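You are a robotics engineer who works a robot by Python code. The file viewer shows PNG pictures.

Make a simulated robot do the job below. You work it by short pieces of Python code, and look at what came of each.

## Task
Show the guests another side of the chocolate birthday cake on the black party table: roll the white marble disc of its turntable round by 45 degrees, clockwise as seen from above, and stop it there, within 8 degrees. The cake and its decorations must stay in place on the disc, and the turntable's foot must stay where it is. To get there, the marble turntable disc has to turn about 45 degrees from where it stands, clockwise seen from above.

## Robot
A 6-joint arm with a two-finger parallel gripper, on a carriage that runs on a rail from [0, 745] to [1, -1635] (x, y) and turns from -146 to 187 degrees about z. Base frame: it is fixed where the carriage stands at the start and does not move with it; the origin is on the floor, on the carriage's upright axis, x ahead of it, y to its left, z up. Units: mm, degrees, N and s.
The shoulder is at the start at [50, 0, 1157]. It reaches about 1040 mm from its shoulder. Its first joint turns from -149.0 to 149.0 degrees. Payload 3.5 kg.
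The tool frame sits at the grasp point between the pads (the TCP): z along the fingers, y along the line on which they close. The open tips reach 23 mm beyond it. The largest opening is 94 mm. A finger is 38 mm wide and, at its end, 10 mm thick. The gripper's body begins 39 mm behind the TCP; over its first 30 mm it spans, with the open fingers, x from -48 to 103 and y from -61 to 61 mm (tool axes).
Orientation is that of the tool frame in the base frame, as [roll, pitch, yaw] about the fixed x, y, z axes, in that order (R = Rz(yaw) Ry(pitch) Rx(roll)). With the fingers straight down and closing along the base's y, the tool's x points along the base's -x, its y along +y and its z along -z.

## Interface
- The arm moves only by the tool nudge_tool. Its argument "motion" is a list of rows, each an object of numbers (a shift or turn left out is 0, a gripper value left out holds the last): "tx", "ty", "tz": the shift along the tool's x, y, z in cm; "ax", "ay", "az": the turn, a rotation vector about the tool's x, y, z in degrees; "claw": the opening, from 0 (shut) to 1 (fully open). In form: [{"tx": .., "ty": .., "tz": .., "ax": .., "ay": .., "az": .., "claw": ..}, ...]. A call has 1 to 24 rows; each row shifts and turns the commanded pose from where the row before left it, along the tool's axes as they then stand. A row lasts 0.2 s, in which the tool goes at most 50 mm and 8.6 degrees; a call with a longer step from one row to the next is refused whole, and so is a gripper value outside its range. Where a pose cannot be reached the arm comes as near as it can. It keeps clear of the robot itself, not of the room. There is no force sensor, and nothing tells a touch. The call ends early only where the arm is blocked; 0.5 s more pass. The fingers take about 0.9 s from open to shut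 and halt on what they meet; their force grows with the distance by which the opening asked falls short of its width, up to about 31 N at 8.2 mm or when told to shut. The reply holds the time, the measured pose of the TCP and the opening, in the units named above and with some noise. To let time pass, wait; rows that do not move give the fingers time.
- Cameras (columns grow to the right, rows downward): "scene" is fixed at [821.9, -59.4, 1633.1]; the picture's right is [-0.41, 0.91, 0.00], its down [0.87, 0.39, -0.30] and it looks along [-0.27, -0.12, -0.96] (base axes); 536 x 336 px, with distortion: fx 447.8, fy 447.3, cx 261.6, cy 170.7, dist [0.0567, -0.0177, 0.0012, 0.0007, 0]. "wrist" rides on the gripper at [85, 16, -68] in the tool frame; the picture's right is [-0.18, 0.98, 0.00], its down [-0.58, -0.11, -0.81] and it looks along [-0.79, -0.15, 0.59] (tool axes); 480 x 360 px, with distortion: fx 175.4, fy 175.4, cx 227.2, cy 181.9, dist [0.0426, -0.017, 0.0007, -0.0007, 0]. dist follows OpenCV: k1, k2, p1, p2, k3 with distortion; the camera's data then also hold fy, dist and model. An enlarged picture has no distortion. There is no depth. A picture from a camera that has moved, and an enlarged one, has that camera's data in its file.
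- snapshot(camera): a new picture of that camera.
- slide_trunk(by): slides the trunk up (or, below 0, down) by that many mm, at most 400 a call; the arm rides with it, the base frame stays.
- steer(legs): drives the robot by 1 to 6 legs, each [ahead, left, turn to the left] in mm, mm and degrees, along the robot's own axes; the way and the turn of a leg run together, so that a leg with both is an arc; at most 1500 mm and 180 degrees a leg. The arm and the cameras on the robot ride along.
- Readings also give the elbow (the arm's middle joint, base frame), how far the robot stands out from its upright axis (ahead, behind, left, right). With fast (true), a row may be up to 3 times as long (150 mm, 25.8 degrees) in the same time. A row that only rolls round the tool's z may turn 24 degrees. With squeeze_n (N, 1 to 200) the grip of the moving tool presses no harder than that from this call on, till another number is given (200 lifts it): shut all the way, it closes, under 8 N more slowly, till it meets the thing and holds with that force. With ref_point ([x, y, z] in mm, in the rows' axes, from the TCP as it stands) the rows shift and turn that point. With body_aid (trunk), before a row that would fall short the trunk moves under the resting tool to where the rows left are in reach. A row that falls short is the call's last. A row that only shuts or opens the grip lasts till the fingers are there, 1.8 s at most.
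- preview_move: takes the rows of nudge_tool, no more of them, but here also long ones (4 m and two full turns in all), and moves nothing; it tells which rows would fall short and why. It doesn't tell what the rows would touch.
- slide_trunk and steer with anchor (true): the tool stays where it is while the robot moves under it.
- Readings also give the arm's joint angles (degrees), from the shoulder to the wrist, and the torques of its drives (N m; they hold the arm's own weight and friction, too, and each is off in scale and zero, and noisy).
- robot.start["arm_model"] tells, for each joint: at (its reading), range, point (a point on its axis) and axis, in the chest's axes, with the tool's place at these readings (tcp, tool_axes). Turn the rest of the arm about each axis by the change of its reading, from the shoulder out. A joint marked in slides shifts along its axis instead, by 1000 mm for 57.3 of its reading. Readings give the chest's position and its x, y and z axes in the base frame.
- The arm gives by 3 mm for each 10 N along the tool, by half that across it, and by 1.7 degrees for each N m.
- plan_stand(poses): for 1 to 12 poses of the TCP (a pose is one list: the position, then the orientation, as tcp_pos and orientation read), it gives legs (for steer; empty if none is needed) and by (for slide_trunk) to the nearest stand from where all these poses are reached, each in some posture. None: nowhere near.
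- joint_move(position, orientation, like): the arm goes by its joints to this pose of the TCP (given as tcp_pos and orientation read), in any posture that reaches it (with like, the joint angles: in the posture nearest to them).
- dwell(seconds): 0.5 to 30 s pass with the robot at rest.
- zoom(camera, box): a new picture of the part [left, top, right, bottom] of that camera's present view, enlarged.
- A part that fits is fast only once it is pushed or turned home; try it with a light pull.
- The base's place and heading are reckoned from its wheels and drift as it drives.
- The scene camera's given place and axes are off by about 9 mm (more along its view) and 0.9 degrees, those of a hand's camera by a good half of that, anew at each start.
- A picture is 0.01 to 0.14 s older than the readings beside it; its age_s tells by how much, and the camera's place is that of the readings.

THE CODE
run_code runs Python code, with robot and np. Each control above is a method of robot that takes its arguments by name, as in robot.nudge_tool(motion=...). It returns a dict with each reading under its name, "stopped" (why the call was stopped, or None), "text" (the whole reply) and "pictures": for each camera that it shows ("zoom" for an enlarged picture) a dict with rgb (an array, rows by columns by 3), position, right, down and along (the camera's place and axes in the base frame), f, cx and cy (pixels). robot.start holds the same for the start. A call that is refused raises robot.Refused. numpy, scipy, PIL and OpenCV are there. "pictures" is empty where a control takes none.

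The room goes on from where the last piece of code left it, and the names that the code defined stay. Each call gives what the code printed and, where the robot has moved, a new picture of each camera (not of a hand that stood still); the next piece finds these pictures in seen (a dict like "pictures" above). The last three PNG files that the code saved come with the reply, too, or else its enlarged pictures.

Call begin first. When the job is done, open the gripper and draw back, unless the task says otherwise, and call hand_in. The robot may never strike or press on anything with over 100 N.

Request:
begin()

```text
The code runs in /workdir/runs/start0.
t: 0.0
tcp_pos: [547.2, -302.3, 984.7]
orientation: [180.0, 0.1, 180.0]
width: 94.1
joint angles: [31.3, 0.0, 5.1, 5.4, 0.0, -90.0, -31.3]
joint torques: [0.05, 0.01, 0.3, 0.0, -0.01, -0.02, 0.0]
elbow: [465.2, -249.9, 1155.3]
trunk travel left (down, up): [-682.0, 288.0]
robot x, y, heading: [0.2, 0.3, -0.1]
stands out: [599.0, 287.0, 955.0, 1845.0]
chest position: [1.8, -0.3, 1157.0]
chest axes: [[1.0, 0.0, 0.0], [0.0, 1.0, 0.0], [0.0, 0.0, 1.0]]
at 0 s; pictures: scene, wrist
```

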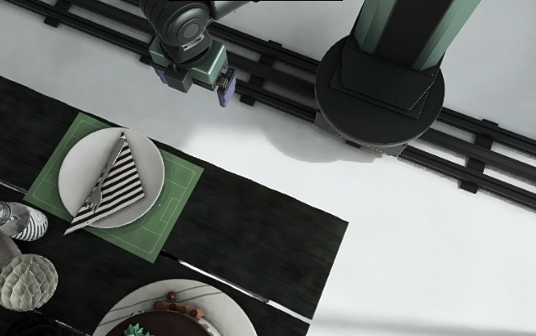

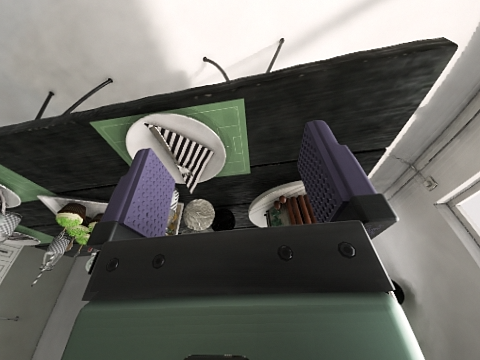

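```python
s=robot.start
for k,v in s.items():
    if k!='pictures': print(k,':',v)
for c,p in s['pictures'].items():
    print(c,{k:(v if k!='rgb' else v.shape) for k,v in p.items()})
from PIL import Image
z=robot.zoom(camera='scene',box=[70,230,330,336])
print(z['text'])
Image.fromarray(z['pictures']['zoom']['rgb']).save('z1.png')
z=robot.zoom(camera='wrist',box=[180,140,380,260])
Image.fromarray(z['pictures']['zoom']['rgb']).save('z2.png')
```

```text
stopped : None
text : t: 0.0
tcp_pos: [547.2, -302.3, 984.7]
orientation: [180.0, 0.1, 180.0]
width: 94.1
joint angles: [31.3, 0.0, 5.1, 5.4, 0.0, -90.0, -31.3]
joint torques: [0.05, 0.01, 0.3, 0.0, -0.01, -0.02, 0.0]
elbow: [465.2, -249.9, 1155.3]
trunk travel left (down, up): [-682.0, 288.0]
robot x, y, heading: [0.2, 0.3, -0.1]
stands out: [599.0, 287.0, 955.0, 1845.0]
chest position: [1.8, -0.3, 1157.0]
chest axes: [[1.0, 0.0, 0.0], [0.0, 1.0, 0.0], [0.0, 0.0, 1.0]]
t : 0.0
tcp_pos : [547.2, -302.3, 984.7]
orientation : [180.0, 0.1, 180.0]
width : 94.1
joint angles : [31.3, 0.0, 5.1, 5.4, 0.0, -90.0, -31.3]
joint torques : [0.05, 0.01, 0.3, 0.0, -0.01, -0.02, 0.0]
elbow : [465.2, -249.9, 1155.3]
trunk travel left (down, up) : [-682.0, 288.0]
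robot x, y, heading : [0.2, 0.3, -0.1]
stands out : [599.0, 287.0, 955.0, 1845.0]
chest position : [1.8, -0.3, 1157.0]
chest axes : [[1.0, 0.0, 0.0], [0.0, 1.0, 0.0], [0.0, 0.0, 1.0]]
arm_model : {'at': [31.3, 0.0, 5.12, 5.38, 0.0, -90.0, -31.3], 'range': [[-147.0, 147.0], [0.0, 0.0], [0.0, 14.0], [0.0, 14.0], [-164.0, 164.0], [-115.0, 115.0], [-172.0, 172.0]], 'point': [[50.0, 0.0, -110.0], [50.0, 0.0, 0.0], [365.5, -191.9, 0.0], [462.8, -251.0, 0.0], [462.8, -251.0, 0.0], [548.2, -303.0, 0.0], [548.2, -303.0, -65.0]], 'axis': [[0.0, 0.0, -1.0], [0.0, 0.0, 0.0], [0.8544, -0.5196, 0.0], [0.8544, -0.5196, 0.0], [0.8544, -0.5196, 0.0], [-0.5196, -0.8544, 0.0001], [-0.0001, 0.0, -1.0]], 'slides': [False, False, True, True, False, False, False], 'tcp': [548.2, -303.0, -172.0], 'tool_axes': [[-1.0, 0.0, 0.0001], [0.0, 1.0, 0.0], [-0.0001, 0.0, -1.0]]}
scene {'position': array([ 821.9,  -59.4, 1633.1]), 'right': array([-0.4123,  0.9111,  0.    ]), 'down': array([ 0.8702,  0.3938, -0.2963]), 'along': array([-0.2699, -0.1221, -0.9551]), 'f': 447.8, 'cx': 261.6, 'cy': 170.7, 'fy': 447.3, 'dist': array([ 0.0567, -0.0177,  0.0012,  0.0007,  0.    ]), 'model': 'radial', 'age_s': 0.093, 'rgb': (336, 536, 3)}
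wrist {'position': array([ 463.2, -286.4, 1053.5]), 'right': array([1.841e-01, 9.829e-01, 2.000e-04]), 'down': array([ 0.5819, -0.1092,  0.806 ]), 'along': array([ 0.7922, -0.1483, -0.5921]), 'f': 175.4, 'cx': 227.2, 'cy': 181.9, 'fy': 175.4, 'dist': array([ 0.0426, -0.017 ,  0.0007, -0.0007,  0.    ]), 'model': 'radial', 'age_s': 0.025, 'rgb': (360, 480, 3)}
2.08 times; it has an f, cx and cy of its own
at 0 s; pictures: z1.png, z2.png
```

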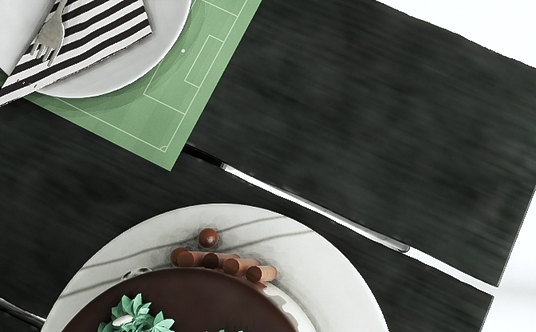

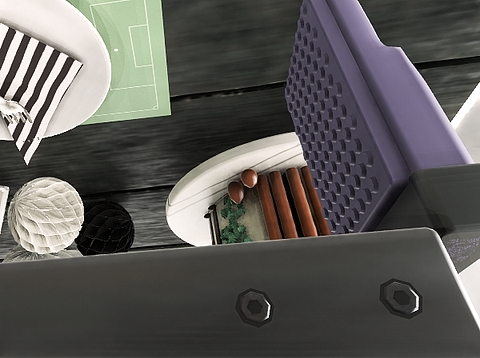

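```python
import cv2
from scipy.spatial.transform import Rotation as Rot
def ray(p,u,v):
    f=p['f']; fy=p.get('fy',f)
    K=np.array([[f,0,p['cx']],[0,fy,p['cy']],[0,0,1.]])
    d=np.array(p.get('dist',np.zeros(5)),float)
    x,y=cv2.undistortPoints(np.array([[[u,v]]],float),K,d)[0,0]
    r=np.array(p['along'])+x*np.array(p['right'])+y*np.array(p['down'])
    return r/np.linalg.norm(r)
def atz(p,u,v,z):
    r=ray(p,u,v); o=np.array(p['position']); return o+r*(z-o[2])/r[2]
def proj(p,P):
    P=np.atleast_2d(np.array(P,float))-np.array(p['position'])
    C=np.stack([P@np.array(p['right']),P@np.array(p['down']),P@np.array(p['along'])],1)
    f=p['f']; fy=p.get('fy',f)
    K=np.array([[f,0,p['cx']],[0,fy,p['cy']],[0,0,1.]])
    d=np.array(p.get('dist',np.zeros(5)),float)
    return cv2.projectPoints(C,np.zeros(3),np.zeros(3),K,d)[0][:,0]
def tri(obs):
    A=np.zeros((3,3));b=np.zeros(3)
    for p,u,v in obs:
        r=ray(p,u,v);M=np.eye(3)-np.outer(r,r);A+=M;b+=M@np.array(p['position'])
    X=np.linalg.solve(A,b)
    return X,[float(np.linalg.norm(np.cross(X-np.array(p['position']),ray(p,u,v)))) for p,u,v in obs]
S0=robot.start['pictures']['scene'];W0=robot.start['pictures']['wrist']
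SZ0=robot.zoom(camera='scene',box=[70,230,330,336])['pictures']['zoom']
print({k:v for k,v in SZ0.items() if k!='rgb'})
print('table corner',tri([(S0,348,222),(W0,447,39)]))
print('mat corner',tri([(S0,204,169),(W0,244,98)]),tri([(S0,153,263),(W0,250,173)]),tri([(S0,80,112),(W0,90,122)]))
r=robot.slide_trunk(by=200);print(r['text'])
```

```text
{'position': array([ 821.9,  -59.4, 1633.1]), 'right': array([-0.4123,  0.9111,  0.    ]), 'down': array([ 0.8702,  0.3938, -0.2963]), 'along': array([-0.2699, -0.1221, -0.9551]), 'f': 930.6, 'cx': 394.2, 'cy': -20.5, 'age_s': 0.093}
table corner (array([600.90690353,  24.42359091, 729.18211573]), [9.022131517881693, 9.02213151788166])
mat corner (array([ 621.67191366, -283.44431523,  761.10676264]), [4.086197918103843, 4.086197918103977]) (array([ 829.6196218 , -289.16716458,  756.90212211]), [4.473997753545774, 4.473997753545841]) (array([ 615.38072573, -571.58297313,  766.64630081]), [1.7204533640214381, 1.720453364021628])
t: 2.6
tcp_pos: [547.9, -303.0, 1184.8]
orientation: [180.0, 0.1, 180.0]
width: 94.1
joint angles: [31.3, 0.0, 5.1, 5.4, 0.0, -90.0, -31.3]
joint torques: [-0.07, 0.03, 0.09, 0.0, -0.01, -0.01, 0.03]
elbow: [465.0, -249.8, 1355.6]
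trunk travel left (down, up): [-882.0, 88.0]
robot x, y, heading: [0.2, 0.3, -0.1]
stands out: [599.0, 287.0, 955.0, 1845.0]
chest position: [-0.2, 0.1, 1356.9]
chest axes: [[1.0, 0.0, 0.0], [0.0, 1.0, 0.0], [0.0, 0.0, 1.0]]
at 3 s; pictures: scene, wrist, 004_zoom.png
```

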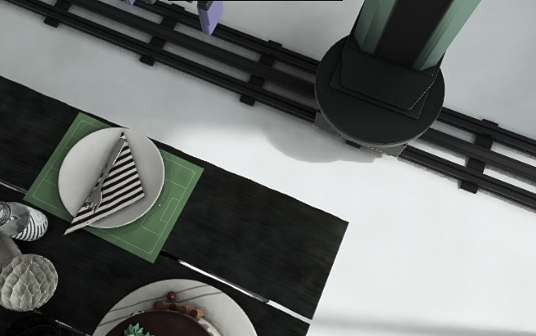

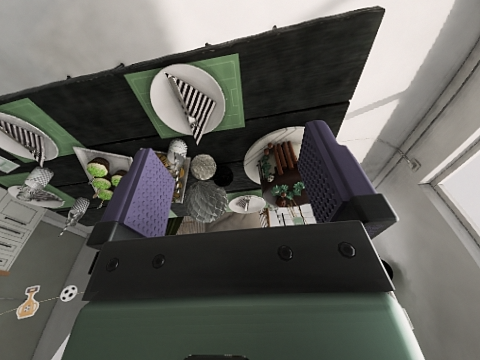

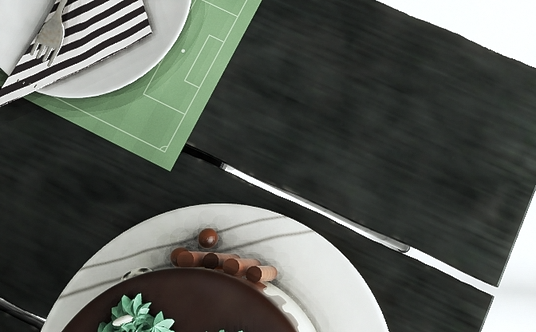

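```python
def Rm(o): return Rot.from_euler('xyz',o,degrees=True).as_matrix()
def eul(R): return Rot.from_matrix(R).as_euler('xyz',degrees=True)
state={'p':np.array(r['tcp_pos']),'R':Rm(r['orientation'])}
def upd(r):
    state['p']=np.array(r['tcp_pos']);state['R']=Rm(r['orientation']);state['r']=r
    return r
def rows_between(p0,R0,p1,R1,step=30,astep=6,claw=None):
    rv=Rot.from_matrix(R0.T@R1).as_rotvec()
    n=int(max(1,np.ceil(np.linalg.norm(p1-p0)/step),np.ceil(np.degrees(np.linalg.norm(rv))/astep)))
    rows=[];R=R0.copy();dR=Rot.from_rotvec(rv/n).as_matrix()
    for i in range(n):
        d=R.T@((p1-p0)/n)/10;a=np.degrees(rv/n)
        row=dict(tx=float(d[0]),ty=float(d[1]),tz=float(d[2]),ax=float(a[0]),ay=float(a[1]),az=float(a[2]))
        if claw is not None: row['claw']=claw
        rows.append(row);R=R@dR
    return rows
def toolR(yaw,tilt,roll=0):
    # tilt: 0 fingers down, 90 fingers horizontal, pointing along heading yaw
    return Rot.from_euler('z',yaw,degrees=True).as_matrix()@Rot.from_euler('y',-tilt,degrees=True).as_matrix()@Rm([180,0,180])@Rot.from_euler('z',roll,degrees=True).as_matrix()
print(toolR(0,30).round(2))
rows=rows_between(state['p'],state['R'],np.array([650,-170,1184.]),toolR(0,20))
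print(robot.preview_move(motion=rows)['text'])
rows=rows_between(state['p'],state['R'],np.array([650,-170,1000.]),toolR(0,20))
print(robot.preview_move(motion=rows)['text'])
z=robot.zoom(camera='wrist',box=[200,100,360,240])
```

```text
[[-0.87  0.    0.5 ]
 [ 0.    1.    0.  ]
 [-0.5   0.   -0.87]]
would fall short: row 3, 5, 6 (row 3: the arm can't take that pose from this posture; short by 10.0 mm and 1.0 degrees; no clear posture reaches the last pose from here; with body_aid the robot looks for a place from which the rows are in reach)
would fall short: row 1, 2, 3, 4, 5, 6, 7, 8, 9 (row 1: the arm can't take that pose from this posture; short by 27.0 mm and 2.0 degrees; no clear posture reaches the last pose from here; with body_aid the robot looks for a place from which the rows are in reach)
at 3 s; pictures: scene, wrist, 009_zoom.png
```

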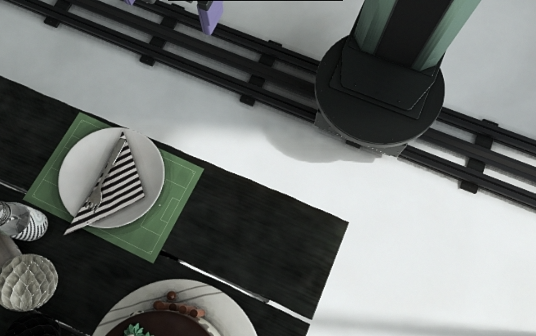

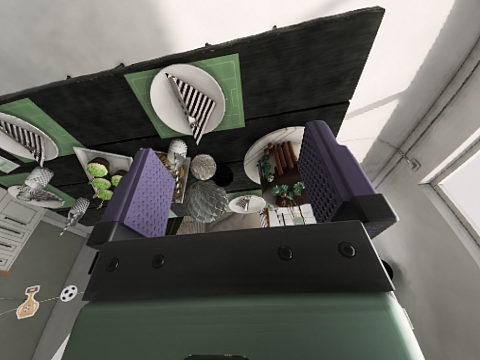

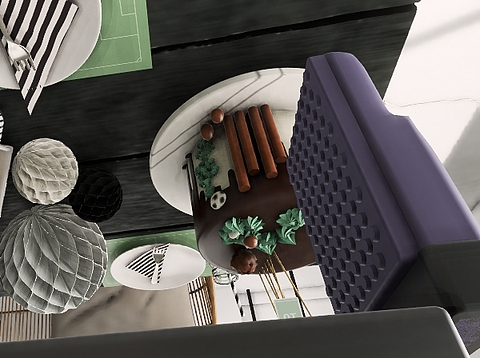

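```python
L=172.0
def wrist_of(p,R): return p-L*R[:,2]
def rows_path(poses,p0,R0):
    rows=[]
    for p1,R1 in poses:
        d=R0.T@(p1-p0)/10;a=np.degrees(Rot.from_matrix(R0.T@R1).as_rotvec())
        rows.append(dict(tx=float(d[0]),ty=float(d[1]),tz=float(d[2]),ax=float(a[0]),ay=float(a[1]),az=float(a[2])))
        p0,R0=p1,R1
    return rows
def plan_w(wxy,R1,step=25,astep=5):
    p0,R0=state['p'],state['R'];w0=wrist_of(p0,R0);w1=np.array([wxy[0],wxy[1],w0[2]])
    rv=Rot.from_matrix(R0.T@R1).as_rotvec()
    n=int(max(1,np.ceil(np.linalg.norm(w1-w0)/step),np.ceil(np.degrees(np.linalg.norm(rv))/astep)))
    poses=[]
    for i in range(1,n+1):
        R=R0@Rot.from_rotvec(rv*i/n).as_matrix();poses.append((w0+(w1-w0)*i/n+L*R[:,2],R))
    return rows_path(poses,p0,R0)
def run(rows,**k):
    for i in range(0,len(rows),24):
        r=upd(robot.nudge_tool(motion=rows[i:i+24],**k))
        if r['stopped']: print('STOPPED',r['stopped']);break
    return r
def brief(r):
    print({k:r[k] for k in ['t','tcp_pos','orientation','width','joint angles','joint torques','chest position','stopped']})
rows=plan_w([650,-170],toolR(0,25))
print(robot.preview_move(motion=rows)['text'])
r=run(rows);brief(r)
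```

```text
every row is in reach
{'t': 4.6, 'tcp_pos': [724.4, -169.0, 1200.1], 'orientation': [-179.9, 25.0, 179.9], 'width': 94.1, 'joint angles': [15.7, 0.0, 6.3, 6.6, 7.1, -65.9, -17.1], 'joint torques': [0.38, 0.02, -0.17, -0.14, 0.18, 0.5, -0.04], 'chest position': [-0.0, 0.1, 1358.0], 'stopped': None}
at 5 s; pictures: scene, wrist
```

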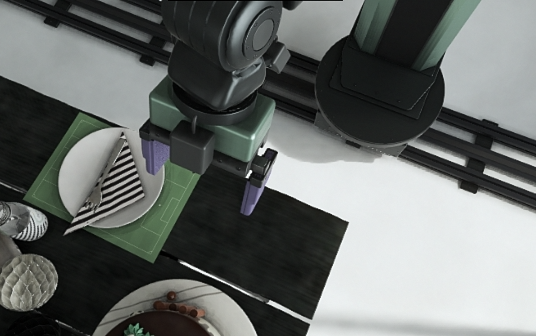

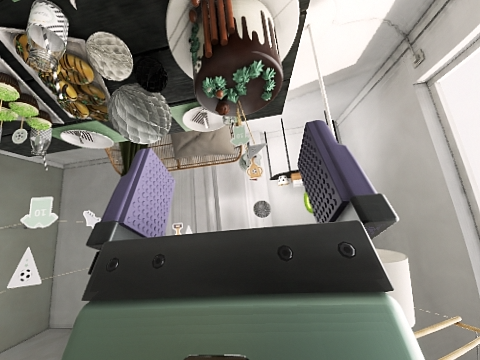

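```python
W2=seen['wrist']
r=run(plan_w([680,-170],toolR(0,3)));brief(r)
W3=robot.snapshot(camera='wrist')['pictures']['wrist']
Z3=robot.zoom(camera='wrist',box=[130,10,330,160])['pictures']['zoom']
Image.fromarray(Z3['rgb']).resize((960,720),Image.LANCZOS).save('a.png')
```

```text
{'t': 6.1, 'tcp_pos': [688.2, -171.3, 1184.6], 'orientation': [179.7, 2.9, 179.8], 'width': 94.1, 'joint angles': [15.3, 0.0, 7.1, 7.3, 1.0, -87.2, -15.2], 'joint torques': [-0.44, 0.05, 0.44, 0.3, -0.05, -0.03, 0.04], 'chest position': [-0.1, 0.1, 1357.6], 'stopped': None}
at 6 s; pictures: scene, wrist, a.png
```

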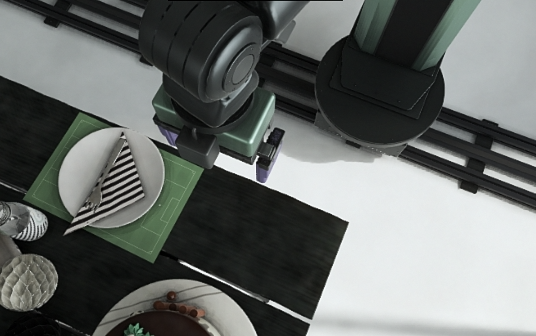

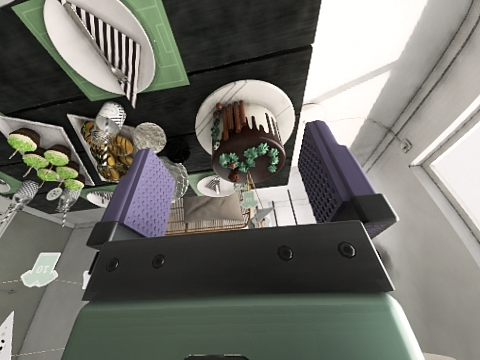

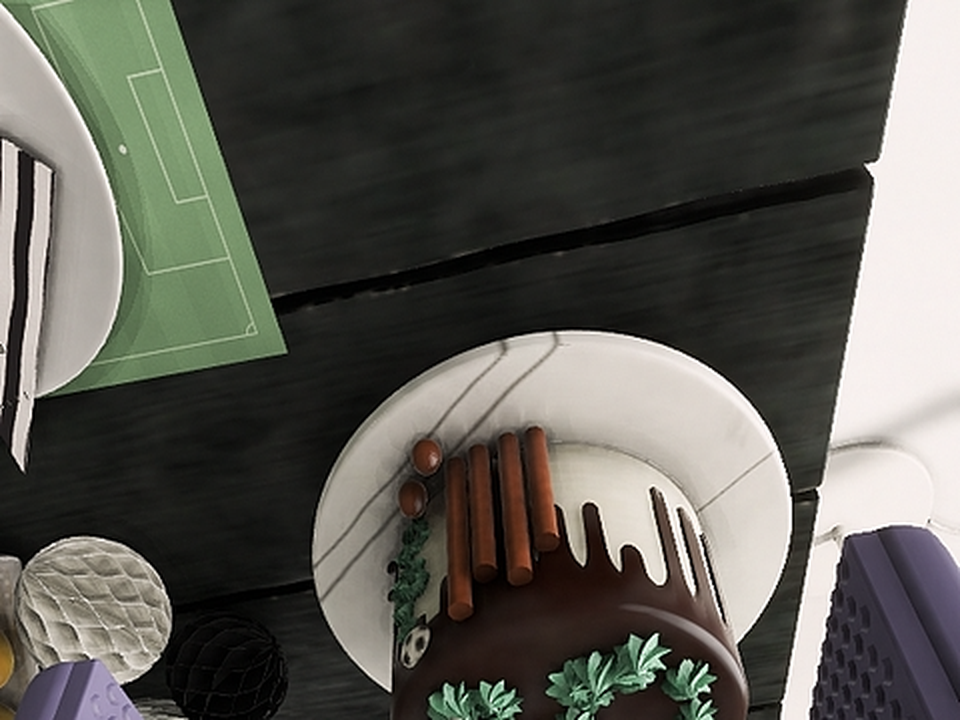

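```python
def save(p,name,s=2,rot=False):
    im=Image.fromarray(p['rgb']);im=im.resize((im.width*s,im.height*s),Image.LANCZOS)
    if rot: im=im.rotate(180)
    im.save(name)
SA=robot.zoom(camera='scene',box=[85,236,265,336])['pictures']['zoom'];save(SA,'a.png')
ZA=robot.zoom(camera='wrist',box=[185,70,305,190])['pictures']['zoom'];save(ZA,'b.png')
print(SA['rgb'].shape,ZA['rgb'].shape)
```

```text
(332, 536, 3) (358, 480, 3)
at 6 s; pictures: a.png, b.png
```

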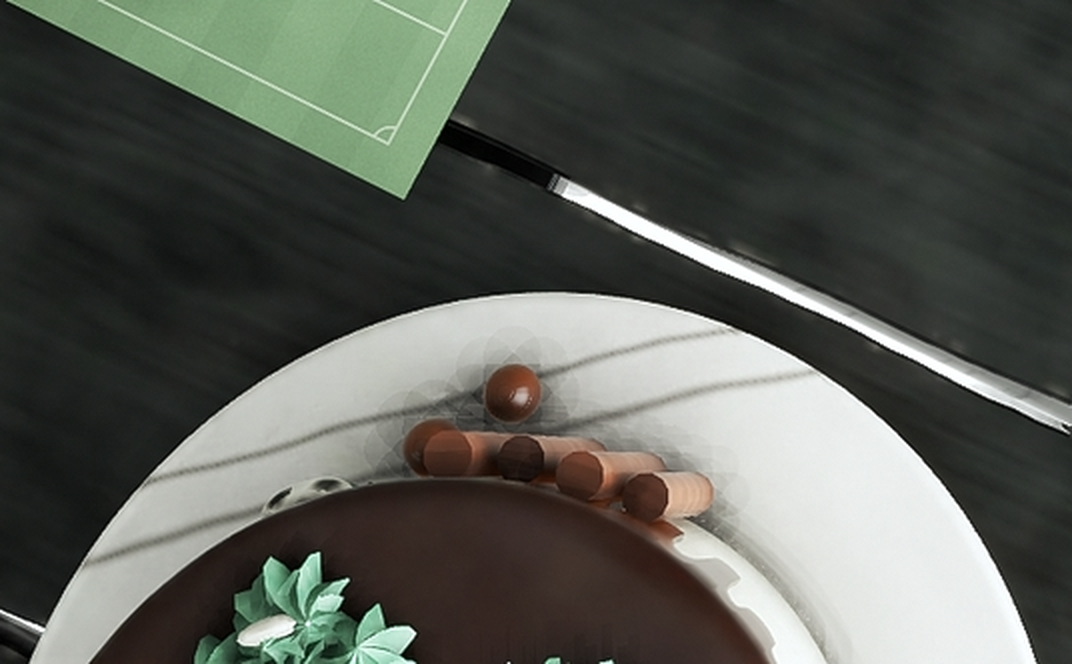

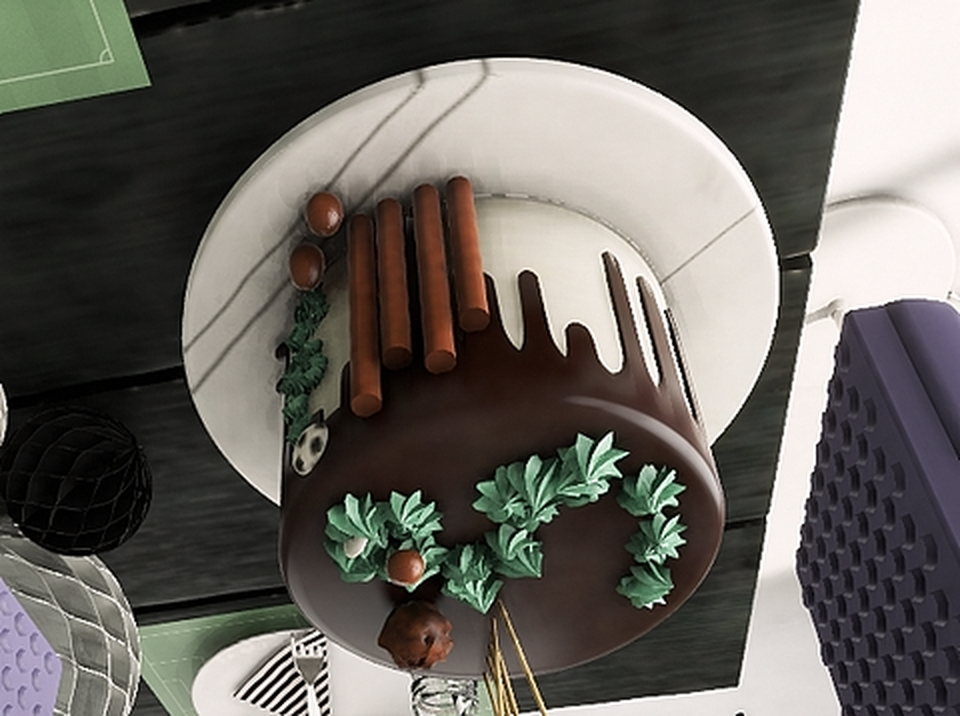

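```python
def h(u,v,s=2): return ((u+0.5)/s-0.5,(v+0.5)/s-0.5)
pairs={'v1a':((735,332),(423,82)),'v2a':((815,376),(487,73)),'v1b':((147,481),(187,349)),'v2b':((85,564),(193,390)),'ball':((513,392),(324,214)),'mat':((404,199),(150,86)),'stick4top':((645,496),(474,320)),'stick1top':((447,453),(366,404))}
for k,(a,b) in pairs.items():
    print(k,tri([(SA,*h(*a)),(ZA,*h(*b))]))
def fitc(P):
    P=np.array(P)[:,:2];A=np.c_[2*P,np.ones(len(P))];s=np.linalg.lstsq(A,(P**2).sum(1),rcond=None)[0]
    R=np.sqrt(s[2]+s[0]**2+s[1]**2);return s[:2],R,np.std(np.linalg.norm(P-s[:2],axis=1))
rimS=[(42,640),(85,558),(147,478),(300,355),(430,305),(560,292),(735,326),(818,372),(950,500),(1030,655)]
for z in (790,810,830,850):
    print(z,fitc([atz(SA,*h(*q),z) for q in rimS]))
```

```text
v1a (array([ 823.36876259, -167.2485285 ,  820.08777877]), [6.182162819634319, 6.182162819634449])
v2a (array([ 825.34693445, -141.14976853,  818.33543914]), [6.818864538306784, 6.818864538306768])
v1b (array([ 928.77509669, -301.74453721,  825.07285732]), [5.777524418525532, 5.777524418525531])
v2b (array([ 955.91616039, -307.4938307 ,  823.42830061]), [6.287838523806495, 6.287838523806487])
ball (array([ 863.91460643, -216.49339887,  833.78985997]), [6.464070258783015, 6.464070258783038])
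mat (array([ 828.48911728, -287.70541769,  771.06037364]), [7.062457582666364, 7.062457582666358])
stick4top (array([ 869.18054728, -158.23517464,  911.39113681]), [5.668663047931371, 5.668663047931406])
stick1top (array([ 877.91856007, -203.22020309,  939.45880547]), [5.021963131996224, 5.0219631319961415])
790 (array([ 975.42867323, -157.79475802]), np.float64(154.57539479176478), np.float64(0.29045725637868297))
810 (array([ 971.78666936, -155.4606397 ]), np.float64(150.908560613332), np.float64(0.2835670356129885))
830 (array([ 968.14466549, -153.12652137]), np.float64(147.2417264349036), np.float64(0.27667681484727613))
850 (array([ 964.50266162, -150.79240304]), np.float64(143.57489225646611), np.float64(0.2697865940815394))
at 6 s; pictures: none, as the robot has not moved
```

```python
def zoom_on(P,half=60,cam='wrist'):
    w=robot.snapshot(camera=cam)['pictures'][cam]
    u,v=proj(w,P)[0];H,W=w['rgb'].shape[:2]
    hh=half*H/W
    u=np.clip(u,half,W-half);v=np.clip(v,hh,H-hh)
    return w,robot.zoom(camera=cam,box=[int(u-half),int(v-hh),int(u+half),int(v+hh)])['pictures']['zoom']
r=run(plan_w([480,-160],toolR(0,15)));brief(r)
r=upd(robot.slide_trunk(by=-200));brief(r)
W4,Z4=zoom_on([950,-160,830],60);save(Z4,'a.png',rot=False)
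r=run(plan_w([465,-160],toolR(0,28)));brief(r)
r=upd(robot.slide_trunk(by=-170));brief(r)
W5,Z5=zoom_on([950,-160,830],70);save(Z5,'b.png',rot=False)
```

```text
{'t': 8.2, 'tcp_pos': [523.8, -160.7, 1190.4], 'orientation': [-179.6, 14.8, -179.6], 'width': 94.1, 'joint angles': [20.4, 0.0, 1.6, 1.8, 5.0, -76.0, -21.4], 'joint torques': [-0.54, 0.06, 0.76, 0.34, 0.03, 0.18, 0.05], 'chest position': [-0.1, 0.1, 1358.1], 'stopped': None}
{'t': 10.9, 'tcp_pos': [523.5, -160.0, 990.7], 'orientation': [-179.8, 14.9, -179.6], 'width': 94.1, 'joint angles': [20.5, 0.0, 1.6, 1.8, 5.3, -76.0, -21.5], 'joint torques': [0.29, 0.04, -0.09, -0.25, 0.11, 0.23, 0.02], 'chest position': [0.4, -0.4, 1156.1], 'stopped': None}
{'t': 11.9, 'tcp_pos': [545.3, -159.5, 1005.0], 'orientation': [-179.9, 28.0, 180.0], 'width': 94.1, 'joint angles': [21.1, 0.0, 1.2, 1.4, 10.8, -64.0, -23.6], 'joint torques': [0.29, 0.02, 1.39, 1.21, 0.24, 0.52, -0.04], 'chest position': [0.4, -0.4, 1156.5], 'stopped': None}
{'t': 14.3, 'tcp_pos': [546.4, -160.2, 835.8], 'orientation': [-180.0, 28.1, -179.9], 'width': 94.1, 'joint angles': [21.1, 0.0, 1.2, 1.4, 10.8, -64.0, -23.6], 'joint torques': [-0.14, 0.04, 0.16, 0.29, 0.15, 0.37, 0.05], 'chest position': [1.1, 0.5, 986.6], 'stopped': None}
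at 14 s; pictures: scene, wrist, a.png, b.png
```

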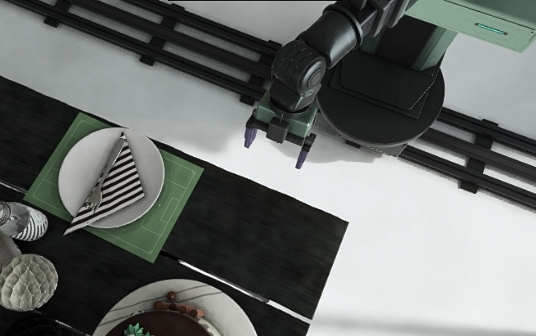

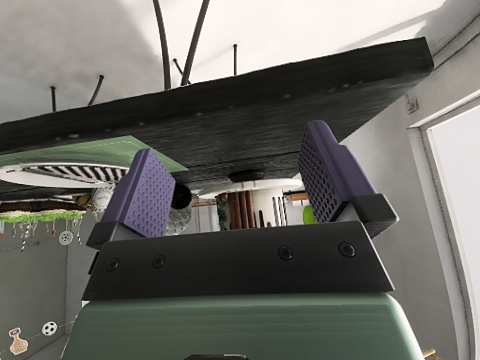

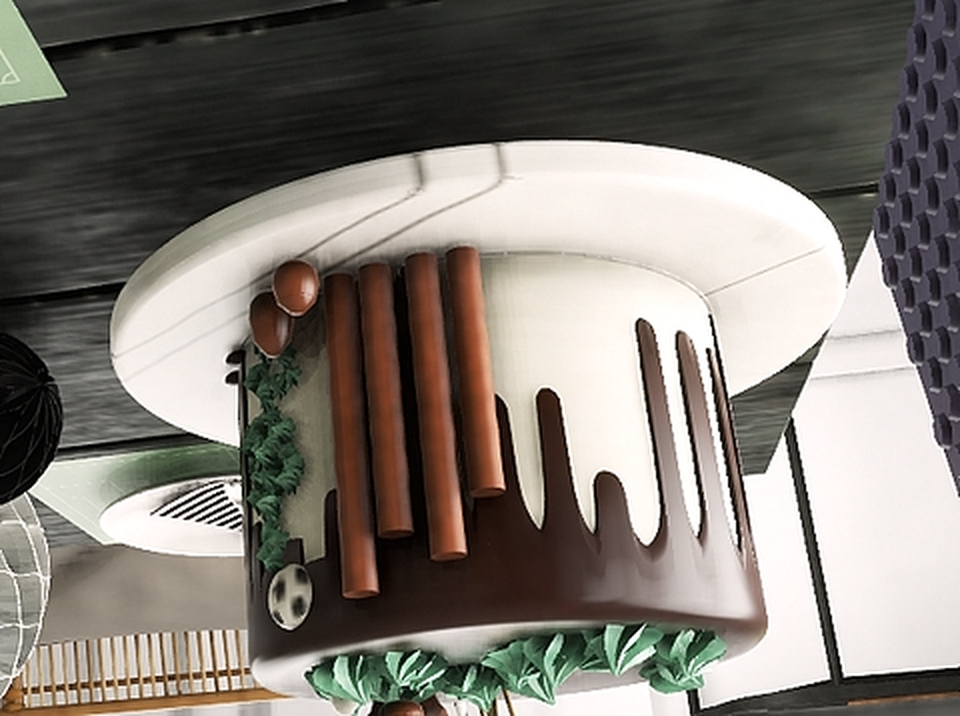

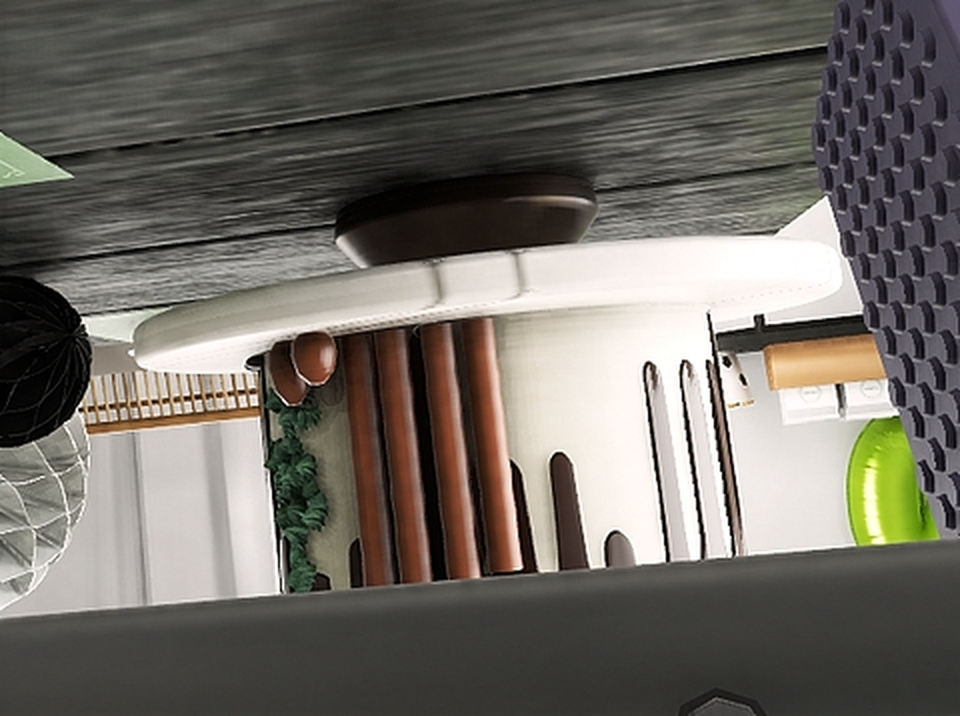

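```python
F={'v1top':[(ZA,423,82),(Z4,424,190),(Z5,440,302)],'v2top':[(ZA,487,73),(Z4,501,180),(Z5,521,293)],
'v1bot':[(Z4,418,154),(Z5,435,260)],'v2bot':[(Z4,498,144),(Z5,517,251)],
'mat':[(ZA,150,86),(Z4,66,97),(Z5,74,176)],'ball':[(ZA,324,214),(Z4,296,287),(Z5,314,358)],
'stick4':[(ZA,474,320),(Z4,487,492)],'stick1':[(ZA,366,404),(Z4,360,594)],'v3in':[(ZA,664,283),(Z4,708,293)],'soccer':[(ZA,310,447),(Z4,290,596)]}
for k,o in F.items():
    X,e=tri([(p,*h(u,v)) for p,u,v in o]);print(k,X.round(1),np.round(e,1))
for p in (ZA,Z4,Z5): print(p['position'],p['f'],p['age_s'])
# tangent rays
for nm,(p,u,v) in {'footL':(Z5,334,228),'footR':(Z5,598,198),'discL':(Z5,133,345),'discR':(Z5,843,268),'discL4':(Z4,110,345),'discR4':(Z4,846,280)}.items():
    rr=ray(p,*h(u,v));o=p['position'];print(nm,(o+rr*(965-o[0])/rr[0]).round(1),np.degrees(np.arctan2(rr[1],rr[0])).round(2))
rimA=[(182,345),(200,258),(262,158),(340,98),(423,67),(487,58),(580,65),(680,112),(755,200),(780,290),(760,400),(722,462),(200,420),(270,498)]
for z in (805,810,815,820): print(z,fitc([atz(ZA,*h(*q),z) for q in rimA]))
```

```text
v1top [ 827.7 -170.6  815.3] [3.  0.5 2.9]
v2top [ 829.1 -145.   814.7] [2.7 0.7 3.4]
v1bot [ 830.7 -169.9  800.7] [1.8 1.8]
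v2bot [ 830.5 -143.4  800.8] [2. 2.]
mat [ 836.9 -296.   756. ] [3.4 0.1 3.4]
ball [ 870.3 -221.1  825.8] [3.2 0.5 3.2]
stick4 [ 876.  -162.4  904.8] [1.5 1.5]
stick1 [ 884.4 -207.8  933.6] [1.5 1.5]
v3in [946.9 -71.6 812. ] [1.5 1.5]
soccer [ 909.1 -236.3  927. ] [1.7 1.7]
[ 598.9 -156.4 1249.3] 530.2 0.052
[ 424.5 -146.  1033.6] 700.6 0.028
[ 439.4 -142.7  856.4] 601.7 0.028
footL [ 965.  -220.4  762.3] -8.41
footR [ 965.  -103.9  762.4] 4.23
discL [ 965.  -317.2  805.4] -18.36
discR [965.   -8.1 803.7] 14.36
discL4 [ 965.  -319.9  798.4] -17.83
discR4 [965.  -13.5 805.3] 13.77
805 (array([ 987.82629218, -166.21917584]), np.float64(158.24665999730172), np.float64(3.4328828375061815))
810 (array([ 983.44944892, -166.10867419]), np.float64(156.46580629487943), np.float64(3.3942503500257857))
815 (array([ 979.07260566, -165.99817255]), np.float64(154.68495259245572), np.float64(3.35561786254537))
820 (array([ 974.6957624 , -165.88767091]), np.float64(152.90409889003138), np.float64(3.316985375065026))
at 14 s; pictures: none, as the robot has not moved
```

```python
r=upd(robot.slide_trunk(by=60));brief(r)
for roll in (90,-90):
    print(roll,toolR(0,65,roll).round(2).tolist())
# camera on the left (tool x = +Y)
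Rl=[toolR(0,65,a) for a in (90,-90) if toolR(0,65,a)[1,0]>0][0]
Rr=[toolR(0,65,a) for a in (90,-90) if toolR(0,65,a)[1,0]<0][0]
rows=plan_w([560,-165],Rl)
print(len(rows),robot.preview_move(motion=rows[:24])['text'])
r=run(rows);brief(r)
W6,Z6=zoom_on([900,-165,820],80);save(Z6,'a.png')
```

```text
{'t': 15.5, 'tcp_pos': [546.7, -159.7, 892.6], 'orientation': [-180.0, 28.0, -180.0], 'width': 94.1, 'joint angles': [21.1, 0.0, 1.2, 1.4, 10.8, -64.0, -23.6], 'joint torques': [0.06, 0.04, 0.1, -0.24, 0.2, 0.49, 0.0], 'chest position': [0.6, 1.0, 1045.4], 'stopped': None}
90 [[-0.0, 0.42, 0.91], [1.0, 0.0, 0.0], [-0.0, 0.91, -0.42]]
-90 [[-0.0, -0.42, 0.91], [-1.0, 0.0, 0.0], [-0.0, -0.91, -0.42]]
20 every row is in reach
{'t': 19.9, 'tcp_pos': [716.1, -165.9, 973.5], 'orientation': [114.9, -0.2, 89.9], 'width': 94.1, 'joint angles': [18.0, 0.0, 3.8, 4.0, 33.6, -30.3, 52.7], 'joint torques': [-0.45, 0.03, -0.07, -0.11, 0.29, 0.84, -0.03], 'chest position': [-0.3, -0.2, 1046.9], 'stopped': None}
at 20 s; pictures: scene, wrist, a.png
```

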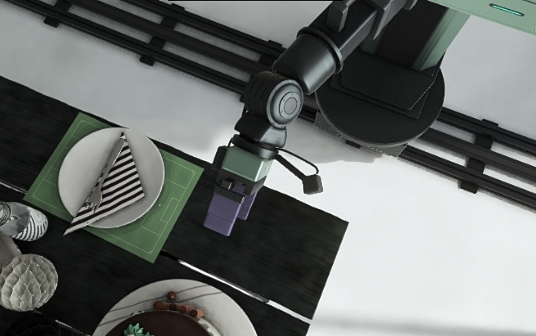

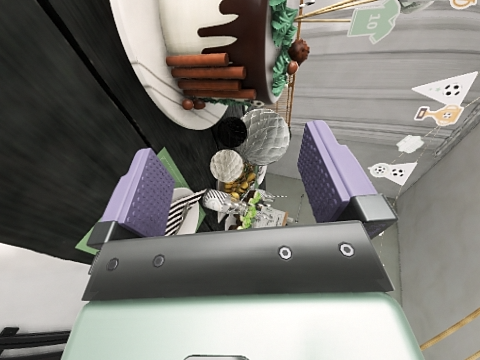

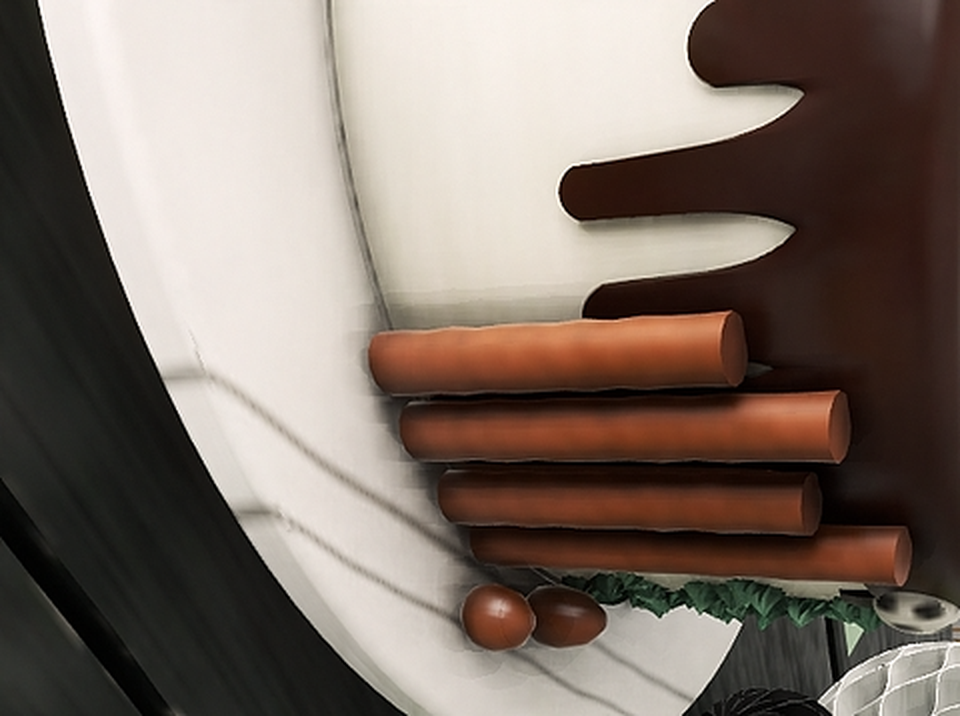

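```python
r=run(plan_w([560,-165],toolR(0,65,0),astep=7));
r=run(plan_w([560,-165],Rr,astep=7));brief(r)
robot.dwell(seconds=0.5)
W7,Z7=zoom_on([900,-165,820],80);save(Z7,'a.png')
```

```text
{'t': 25.8, 'tcp_pos': [715.5, -165.1, 973.3], 'orientation': [-115.3, 0.0, -90.2], 'width': 94.1, 'joint angles': [17.9, 0.0, 3.8, 4.0, 32.9, -30.4, -126.9], 'joint torques': [0.21, 0.05, 0.24, 0.21, 0.22, 0.73, -0.03], 'chest position': [-0.3, -0.2, 1047.2], 'stopped': None}
at 26 s; pictures: scene, wrist, a.png
```

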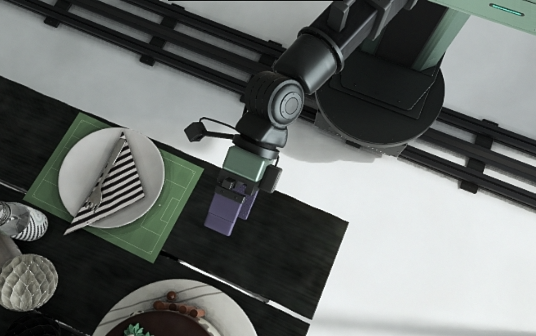

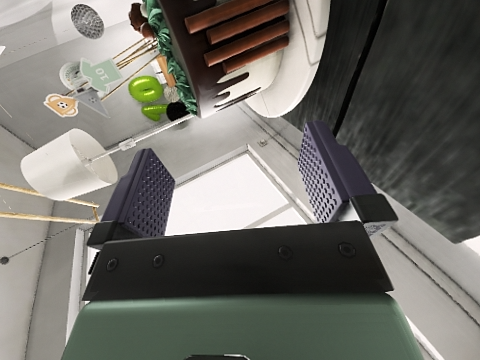

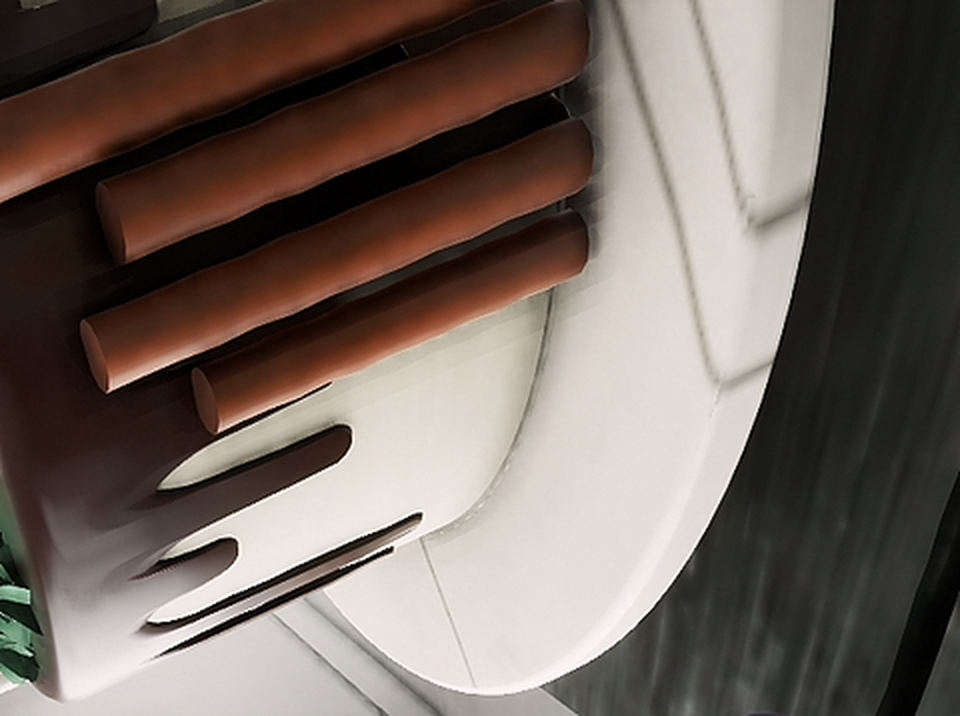

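```python
from scipy.optimize import least_squares
from scipy import ndimage as ndi
views={'A':ZA,'4':Z4,'5':Z5,'6':Z6,'7':Z7,'3':Z3}
OB={'v1top':{'A':(423,82),'4':(424,190),'5':(440,302),'6':(275,513),'7':(752,227)},
'v2top':{'A':(487,73),'4':(501,180),'5':(521,293),'6':(205,375),'7':(722,386)},
'v1bot':{'4':(418,154),'5':(435,260),'6':(233,514),'7':(810,200)},
'v2bot':{'4':(498,144),'5':(517,251),'6':(163,376),'7':(773,363)},
'mat':{'A':(150,86),'4':(66,97),'5':(74,176),'3':(287,353)},
'ball':{'A':(324,214),'4':(296,287),'5':(314,358),'6':(497,617)},
's4':{'A':(474,320),'4':(487,492),'6':(734,348),'7':(204,401)},
's3':{'A':(441,361),'4':(449,555),'6':(839,426),'7':(94,355)},
's2':{'A':(398,357),'4':(396,533),'6':(811,503),'7':(112,222)},
's1':{'A':(366,404),'4':(360,594),'6':(902,556)},
'dB':{'A':(519,348),'4':(542,528),'6':(795,230),'7':(158,489)},
'v3in':{'A':(664,283),'4':(708,293),'7':(422,540)},
'soccer':{'A':(310,447),'4':(290,596),'6':(916,610)}}
def edge_pts(p,C,R,zb,zt,n=90,search=14):
    # silhouette points of the disc against a dark ground
    g=cv2.cvtColor(p['rgb'],cv2.COLOR_RGB2GRAY).astype(float)
    a=np.linspace(0,2*np.pi,720)
    P=np.vstack([np.c_[C[0]+R*np.cos(a),C[1]+R*np.sin(a),np.full_like(a,z)] for z in (zb,zt)])
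    P=P[(P-p['position'])@p['along']>20]
    uv=proj(p,P).astype(np.float32);hull=cv2.convexHull(uv)[:,0];c=hull.mean(0);out=[]
    for i in range(0,len(hull),max(1,len(hull)//n)):
        q=hull[i];t=hull[(i+1)%len(hull)]-hull[i-1];nn=np.array([t[1],-t[0]]);nn/=np.linalg.norm(nn)+1e-9
        if nn@(q-c)<0: nn=-nn
        s=np.arange(-search,search+.1,.25);pts=q+s[:,None]*nn
        if pts.min()<1 or pts[:,0].max()>g.shape[1]-2 or pts[:,1].max()>g.shape[0]-2: continue
        v=ndi.map_coordinates(g,[pts[:,1],pts[:,0]],order=1)
        if v[:8].min()<140 or v[-16:].max()>100: continue
        th=(v[:8].mean()+v[-8:].mean())/2;k=np.where((v[:-1]>=th)&(v[1:]<th))[0]
        if len(k)!=1: continue
        k=k[0];out.append(pts[k]+(pts[k+1]-pts[k])*(v[k]-th)/(v[k]-v[k+1]))
    return np.array(out)
ED={k:edge_pts(views[k],(978,-165),152,800,815,search=20) for k in 'A4567'}
print({k:len(v) for k,v in ED.items()})
def corr(p,m,d=np.zeros(6)):
    B=np.stack([p['right'],p['down'],p['along']],1)
    U,_,Vt=np.linalg.svd(B);B=U@Vt
    q=dict(p);B2=B@Rot.from_rotvec(np.radians(m[3:]+d[3:])).as_matrix()
    q['position']=np.array(p['position'])+B@(m[:3]+d[:3]);q['right'],q['down'],q['along']=B2.T
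    return q
def rays0(p,uv):
    uv=np.atleast_2d(uv);x=(uv[:,0]-p['cx'])/p['f'];y=(uv[:,1]-p['cy'])/p['f']
    r=p['along']+x[:,None]*p['right']+y[:,None]*p['down'];return r/np.linalg.norm(r,axis=1)[:,None]
def proj0(p,X):
    d=X-p['position'];return np.array([p['cx']+p['f']*(d@p['right'])/(d@p['along']),p['cy']+p['f']*(d@p['down'])/(d@p['along'])])
def sil(p,uv,C,R,zb,zt,rr=2.0):
    D=rays0(p,uv);o=p['position'];zs=np.linspace(zb+rr,zt-rr,5)
    # distance from ray to the rounded disc
    t=np.linspace(-1,1,1)
    a=np.linspace(0,2*np.pi,721);best=np.full(len(D),1e9)
    tt=[(z-o[2])/D[:,2] for z in (zb+rr,zt-rr)];lo=np.minimum(*tt);hi=np.maximum(*tt)
    tc=((C-o[:2])@D[:,:2].T)/(D[:,:2]**2).sum(1);tc=np.clip(tc,lo,hi)
    X=o+D*tc[:,None];rad=X[:,:2]-C;rn=np.linalg.norm(rad,axis=1)
    tang=np.c_[-rad[:,1],rad[:,0],np.zeros(len(D))]/rn[:,None]
    nrm=np.cross(D,tang);nrm/=np.linalg.norm(nrm,axis=1)[:,None]
    k=np.abs((nrm[:,:2]*rad).sum(1)/rn)
    return ((rn-(R-rr))*k-rr)*p['f']/tc
names=list(OB);vk=list(views)
X0=np.array([tri([(views[k],*h(*uv)) for k,uv in OB[n].items()])[0] for n in names])
def unpack(x): return x[:6],x[6:11],x[11:11+6*len(vk)].reshape(-1,6),x[11+6*len(vk):].reshape(-1,3)
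def res(x):
    m,dk,dv,X=unpack(x);V={k:corr(views[k],m,dv[i]) for i,k in enumerate(vk)};o=[]
    for i,n in enumerate(names):
        for k,uv in OB[n].items(): o+=list((proj0(V[k],X[i])-np.array(h(*uv)))/1.0)
    for k,e in ED.items():
        if len(e): o+=list(sil(V[k],e,dk[:2],dk[2],dk[3],dk[4])/1.5)
    o+=list(m[:3]/4)+list(m[3:]/0.5)+list((dv/np.array([.7,.7,.7,.15,.15,.15])).ravel())
    o+=[(X[names.index('v3in'),2]-dk[4])/1.0]
    return np.array(o)
x0=np.r_[np.zeros(6),978,-165,152,800,815,np.zeros(6*len(vk)),X0.ravel()]
sol=least_squares(res,x0,loss='soft_l1');m,dk,dv,X=unpack(sol.x)
sd=np.sqrt(np.diag(np.linalg.inv(sol.jac.T@sol.jac)))
print('rms',np.sqrt((sol.fun**2).mean()),'mount',m.round(2),sd[:6].round(2));print('disc',dk.round(1),sd[6:11].round(1))
for n,x_ in zip(names,X): print(n,x_.round(1),'r',np.linalg.norm(x_[:2]-dk[:2]).round(1),'ang',(np.degrees(np.arctan2(x_[1]-dk[1],x_[0]-dk[0]))%360).round(1))
print(dv.round(2))
```

```text
{'A': 48, '4': 38, '5': 12, '6': 16, '7': 16}
rms 5.0686278581305375 mount [-2.08 -5.72  2.24 -0.23  0.31  0.65] [0.86 1.45 1.32 0.19 0.16 0.19]
disc [ 980.8 -164.1  151.8  796.7  810.8] [1.9 0.9 0.8 1.4 1.7]
v1top [ 828.2 -170.3  811.7] r 152.7 ang 182.3
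v2top [ 829.3 -144.3  811.5] r 152.7 ang 172.5
v1bot [ 828.4 -170.6  798.7] r 152.5 ang 182.4
v2bot [ 829.8 -144.2  798.6] r 152.2 ang 172.5
mat [ 836.1 -293.9  752.4] r 194.3 ang 221.9
ball [ 870.2 -220.1  821.6] r 123.9 ang 206.8
s4 [ 874.9 -160.9  901.9] r 105.9 ang 178.3
s3 [ 875.6 -175.5  921.6] r 105.8 ang 186.2
s2 [ 878.9 -192.6  911.5] r 105.8 ang 195.6
s1 [ 884.1 -206.7  929.4] r 105.6 ang 203.8
dB [ 882.5 -145.3  913.7] r 100.0 ang 169.1
v3in [945.9 -69.3 810.9] r 101.0 ang 110.2
soccer [ 908.5 -235.   922.7] r 101.2 ang 224.4
[[ 0.13 -0.12  0.01  0.    0.12 -0.01]
 [-0.13  0.33  0.02  0.03 -0.01  0.03]
 [-0.31 -0.3   0.   -0.24 -0.35 -0.11]
 [ 0.14 -0.15  0.06  0.03  0.02  0.01]
 [-0.03  0.25 -0.01  0.01  0.01  0.07]
 [ 0.12 -0.09 -0.02  0.04  0.05  0.03]]
at 26 s; pictures: none, as the robot has not moved
```

```python
V={k:corr(views[k],m,dv[i]) for i,k in enumerate(vk)}
for k,e in ED.items():
    s_=sil(V[k],e,dk[:2],dk[2],dk[3],dk[4]);print(k,s_.round(1));ED[k]=e[np.abs(s_)<3]
sol=least_squares(res,sol.x,loss='soft_l1');m,dk,dv,X=unpack(sol.x)
sd=np.sqrt(np.diag(np.linalg.inv(sol.jac.T@sol.jac)))
print('rms',np.sqrt((sol.fun**2).mean()),'mount',m.round(2),sd[:6].round(2));print('disc',dk.round(1),sd[6:11].round(1))
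for n,x_ in zip(names,X): print(n,x_.round(1),'r',np.linalg.norm(x_[:2]-dk[:2]).round(1),'ang',(np.degrees(np.arctan2(x_[1]-dk[1],x_[0]-dk[0]))%360).round(1))
r=upd(robot.dwell(seconds=0.5))
zf=robot.zoom(camera='wrist',box=[80,90,400,290])['pictures']['zoom']
def draw_fingers(p,im,s,r,col=(255,0,0)):
    R=Rm(r['orientation']);t=np.array(r['tcp_pos']);w=r['width']/2
    for sg in (1,-1):
        P=np.array([[19,sg*w,-15],[19,sg*w,23],[-19,sg*w,23],[-19,sg*w,-15]])@R.T+t
        uv=(proj(p,P)+.5)*s-.5
        cv2.polylines(im,[np.round(uv*16).astype(np.int32)],False,col,1,cv2.LINE_AA,4)
im=cv2.resize(zf['rgb'],None,fx=3,fy=3,interpolation=cv2.INTER_CUBIC)
draw_fingers(zf,im,3,r,(255,0,0));draw_fingers(corr(zf,m),im,3,r,(0,255,0))
Image.fromarray(im).save('a.png')
```

```text
A [ -0.2  -0.2 -13.   -0.    0.1  -0.1   0.   -0.    0.   -0.    0.    0.3
   0.4   0.3   0.1   0.    0.1  -0.   -0.2  -0.2  -0.1   0.   -0.4  -0.2
  -0.2  -0.1  -0.1   0.   -0.    0.    0.1  -0.5   0.    0.1   0.1  -0.
   0.    0.1   0.1   0.2   0.2   0.1   0.1   0.    0.2   0.2   0.3   0. ]
4 [15.   0.7  0.5  0.4  0.6  0.2 -0.4 -0.3 -0.5 -0.5 -0.2 -0.  -0.1 -0.1
  0.   0.1  0.3  0.2 -0.   0.4  0.3  0.3  0.4  0.3  0.2  0.3  0.2  0.4
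  0.3  0.1  0.2 -0.1 -0.1 -0.2 -0.3 -0.2 -0.5 -0.5]
5 [   6.3    6.2 -122.1  -12.1   13.6   -1.4   -1.6   -0.9   -0.8   -0.8
    3.6    1.9]
6 [ 0.5  0.5  0.5  0.   0.1  0.1  0.1  0.3 -0.   0.4  0.3  0.2  0.3  0.3
  0.2  0.2]
7 [-0.2 -0.2  0.  -0.  -0.5 -0.  -0.  -0.2 -0.2 -0.2 -0.2 -0.4 -0.  -0.3
 -0.2  8.9]
rms 0.3389285203128052 mount [-2.09 -4.57  1.45 -0.08  0.24  0.84] [0.84 1.44 1.25 0.18 0.15 0.19]
disc [ 980.5 -164.4  151.8  796.5  810.9] [1.8 0.9 0.7 1.3 1.6]
v1top [ 828.3 -170.1  811.1] r 152.4 ang 182.1
v2top [ 829.4 -144.   811.1] r 152.5 ang 172.3
v1bot [ 828.5 -170.4  798.1] r 152.2 ang 182.3
v2bot [ 829.9 -143.9  798.1] r 152.0 ang 172.2
mat [ 836.2 -293.9  750.9] r 193.9 ang 221.9
ball [ 870.3 -220.2  821. ] r 123.5 ang 206.8
s4 [ 875.  -161.1  901.9] r 105.6 ang 178.2
s3 [ 875.6 -175.8  921.7] r 105.5 ang 186.2
s2 [ 878.9 -192.9  911.5] r 105.5 ang 195.7
s1 [ 884.  -207.1  929.5] r 105.5 ang 203.8
dB [ 882.7 -145.5  913.8] r 99.6 ang 169.0
v3in [946.2 -69.3 810.9] r 101.1 ang 109.8
soccer [ 908.4 -235.5  922.7] r 101.3 ang 224.6
at 27 s; pictures: scene, wrist, a.png
```

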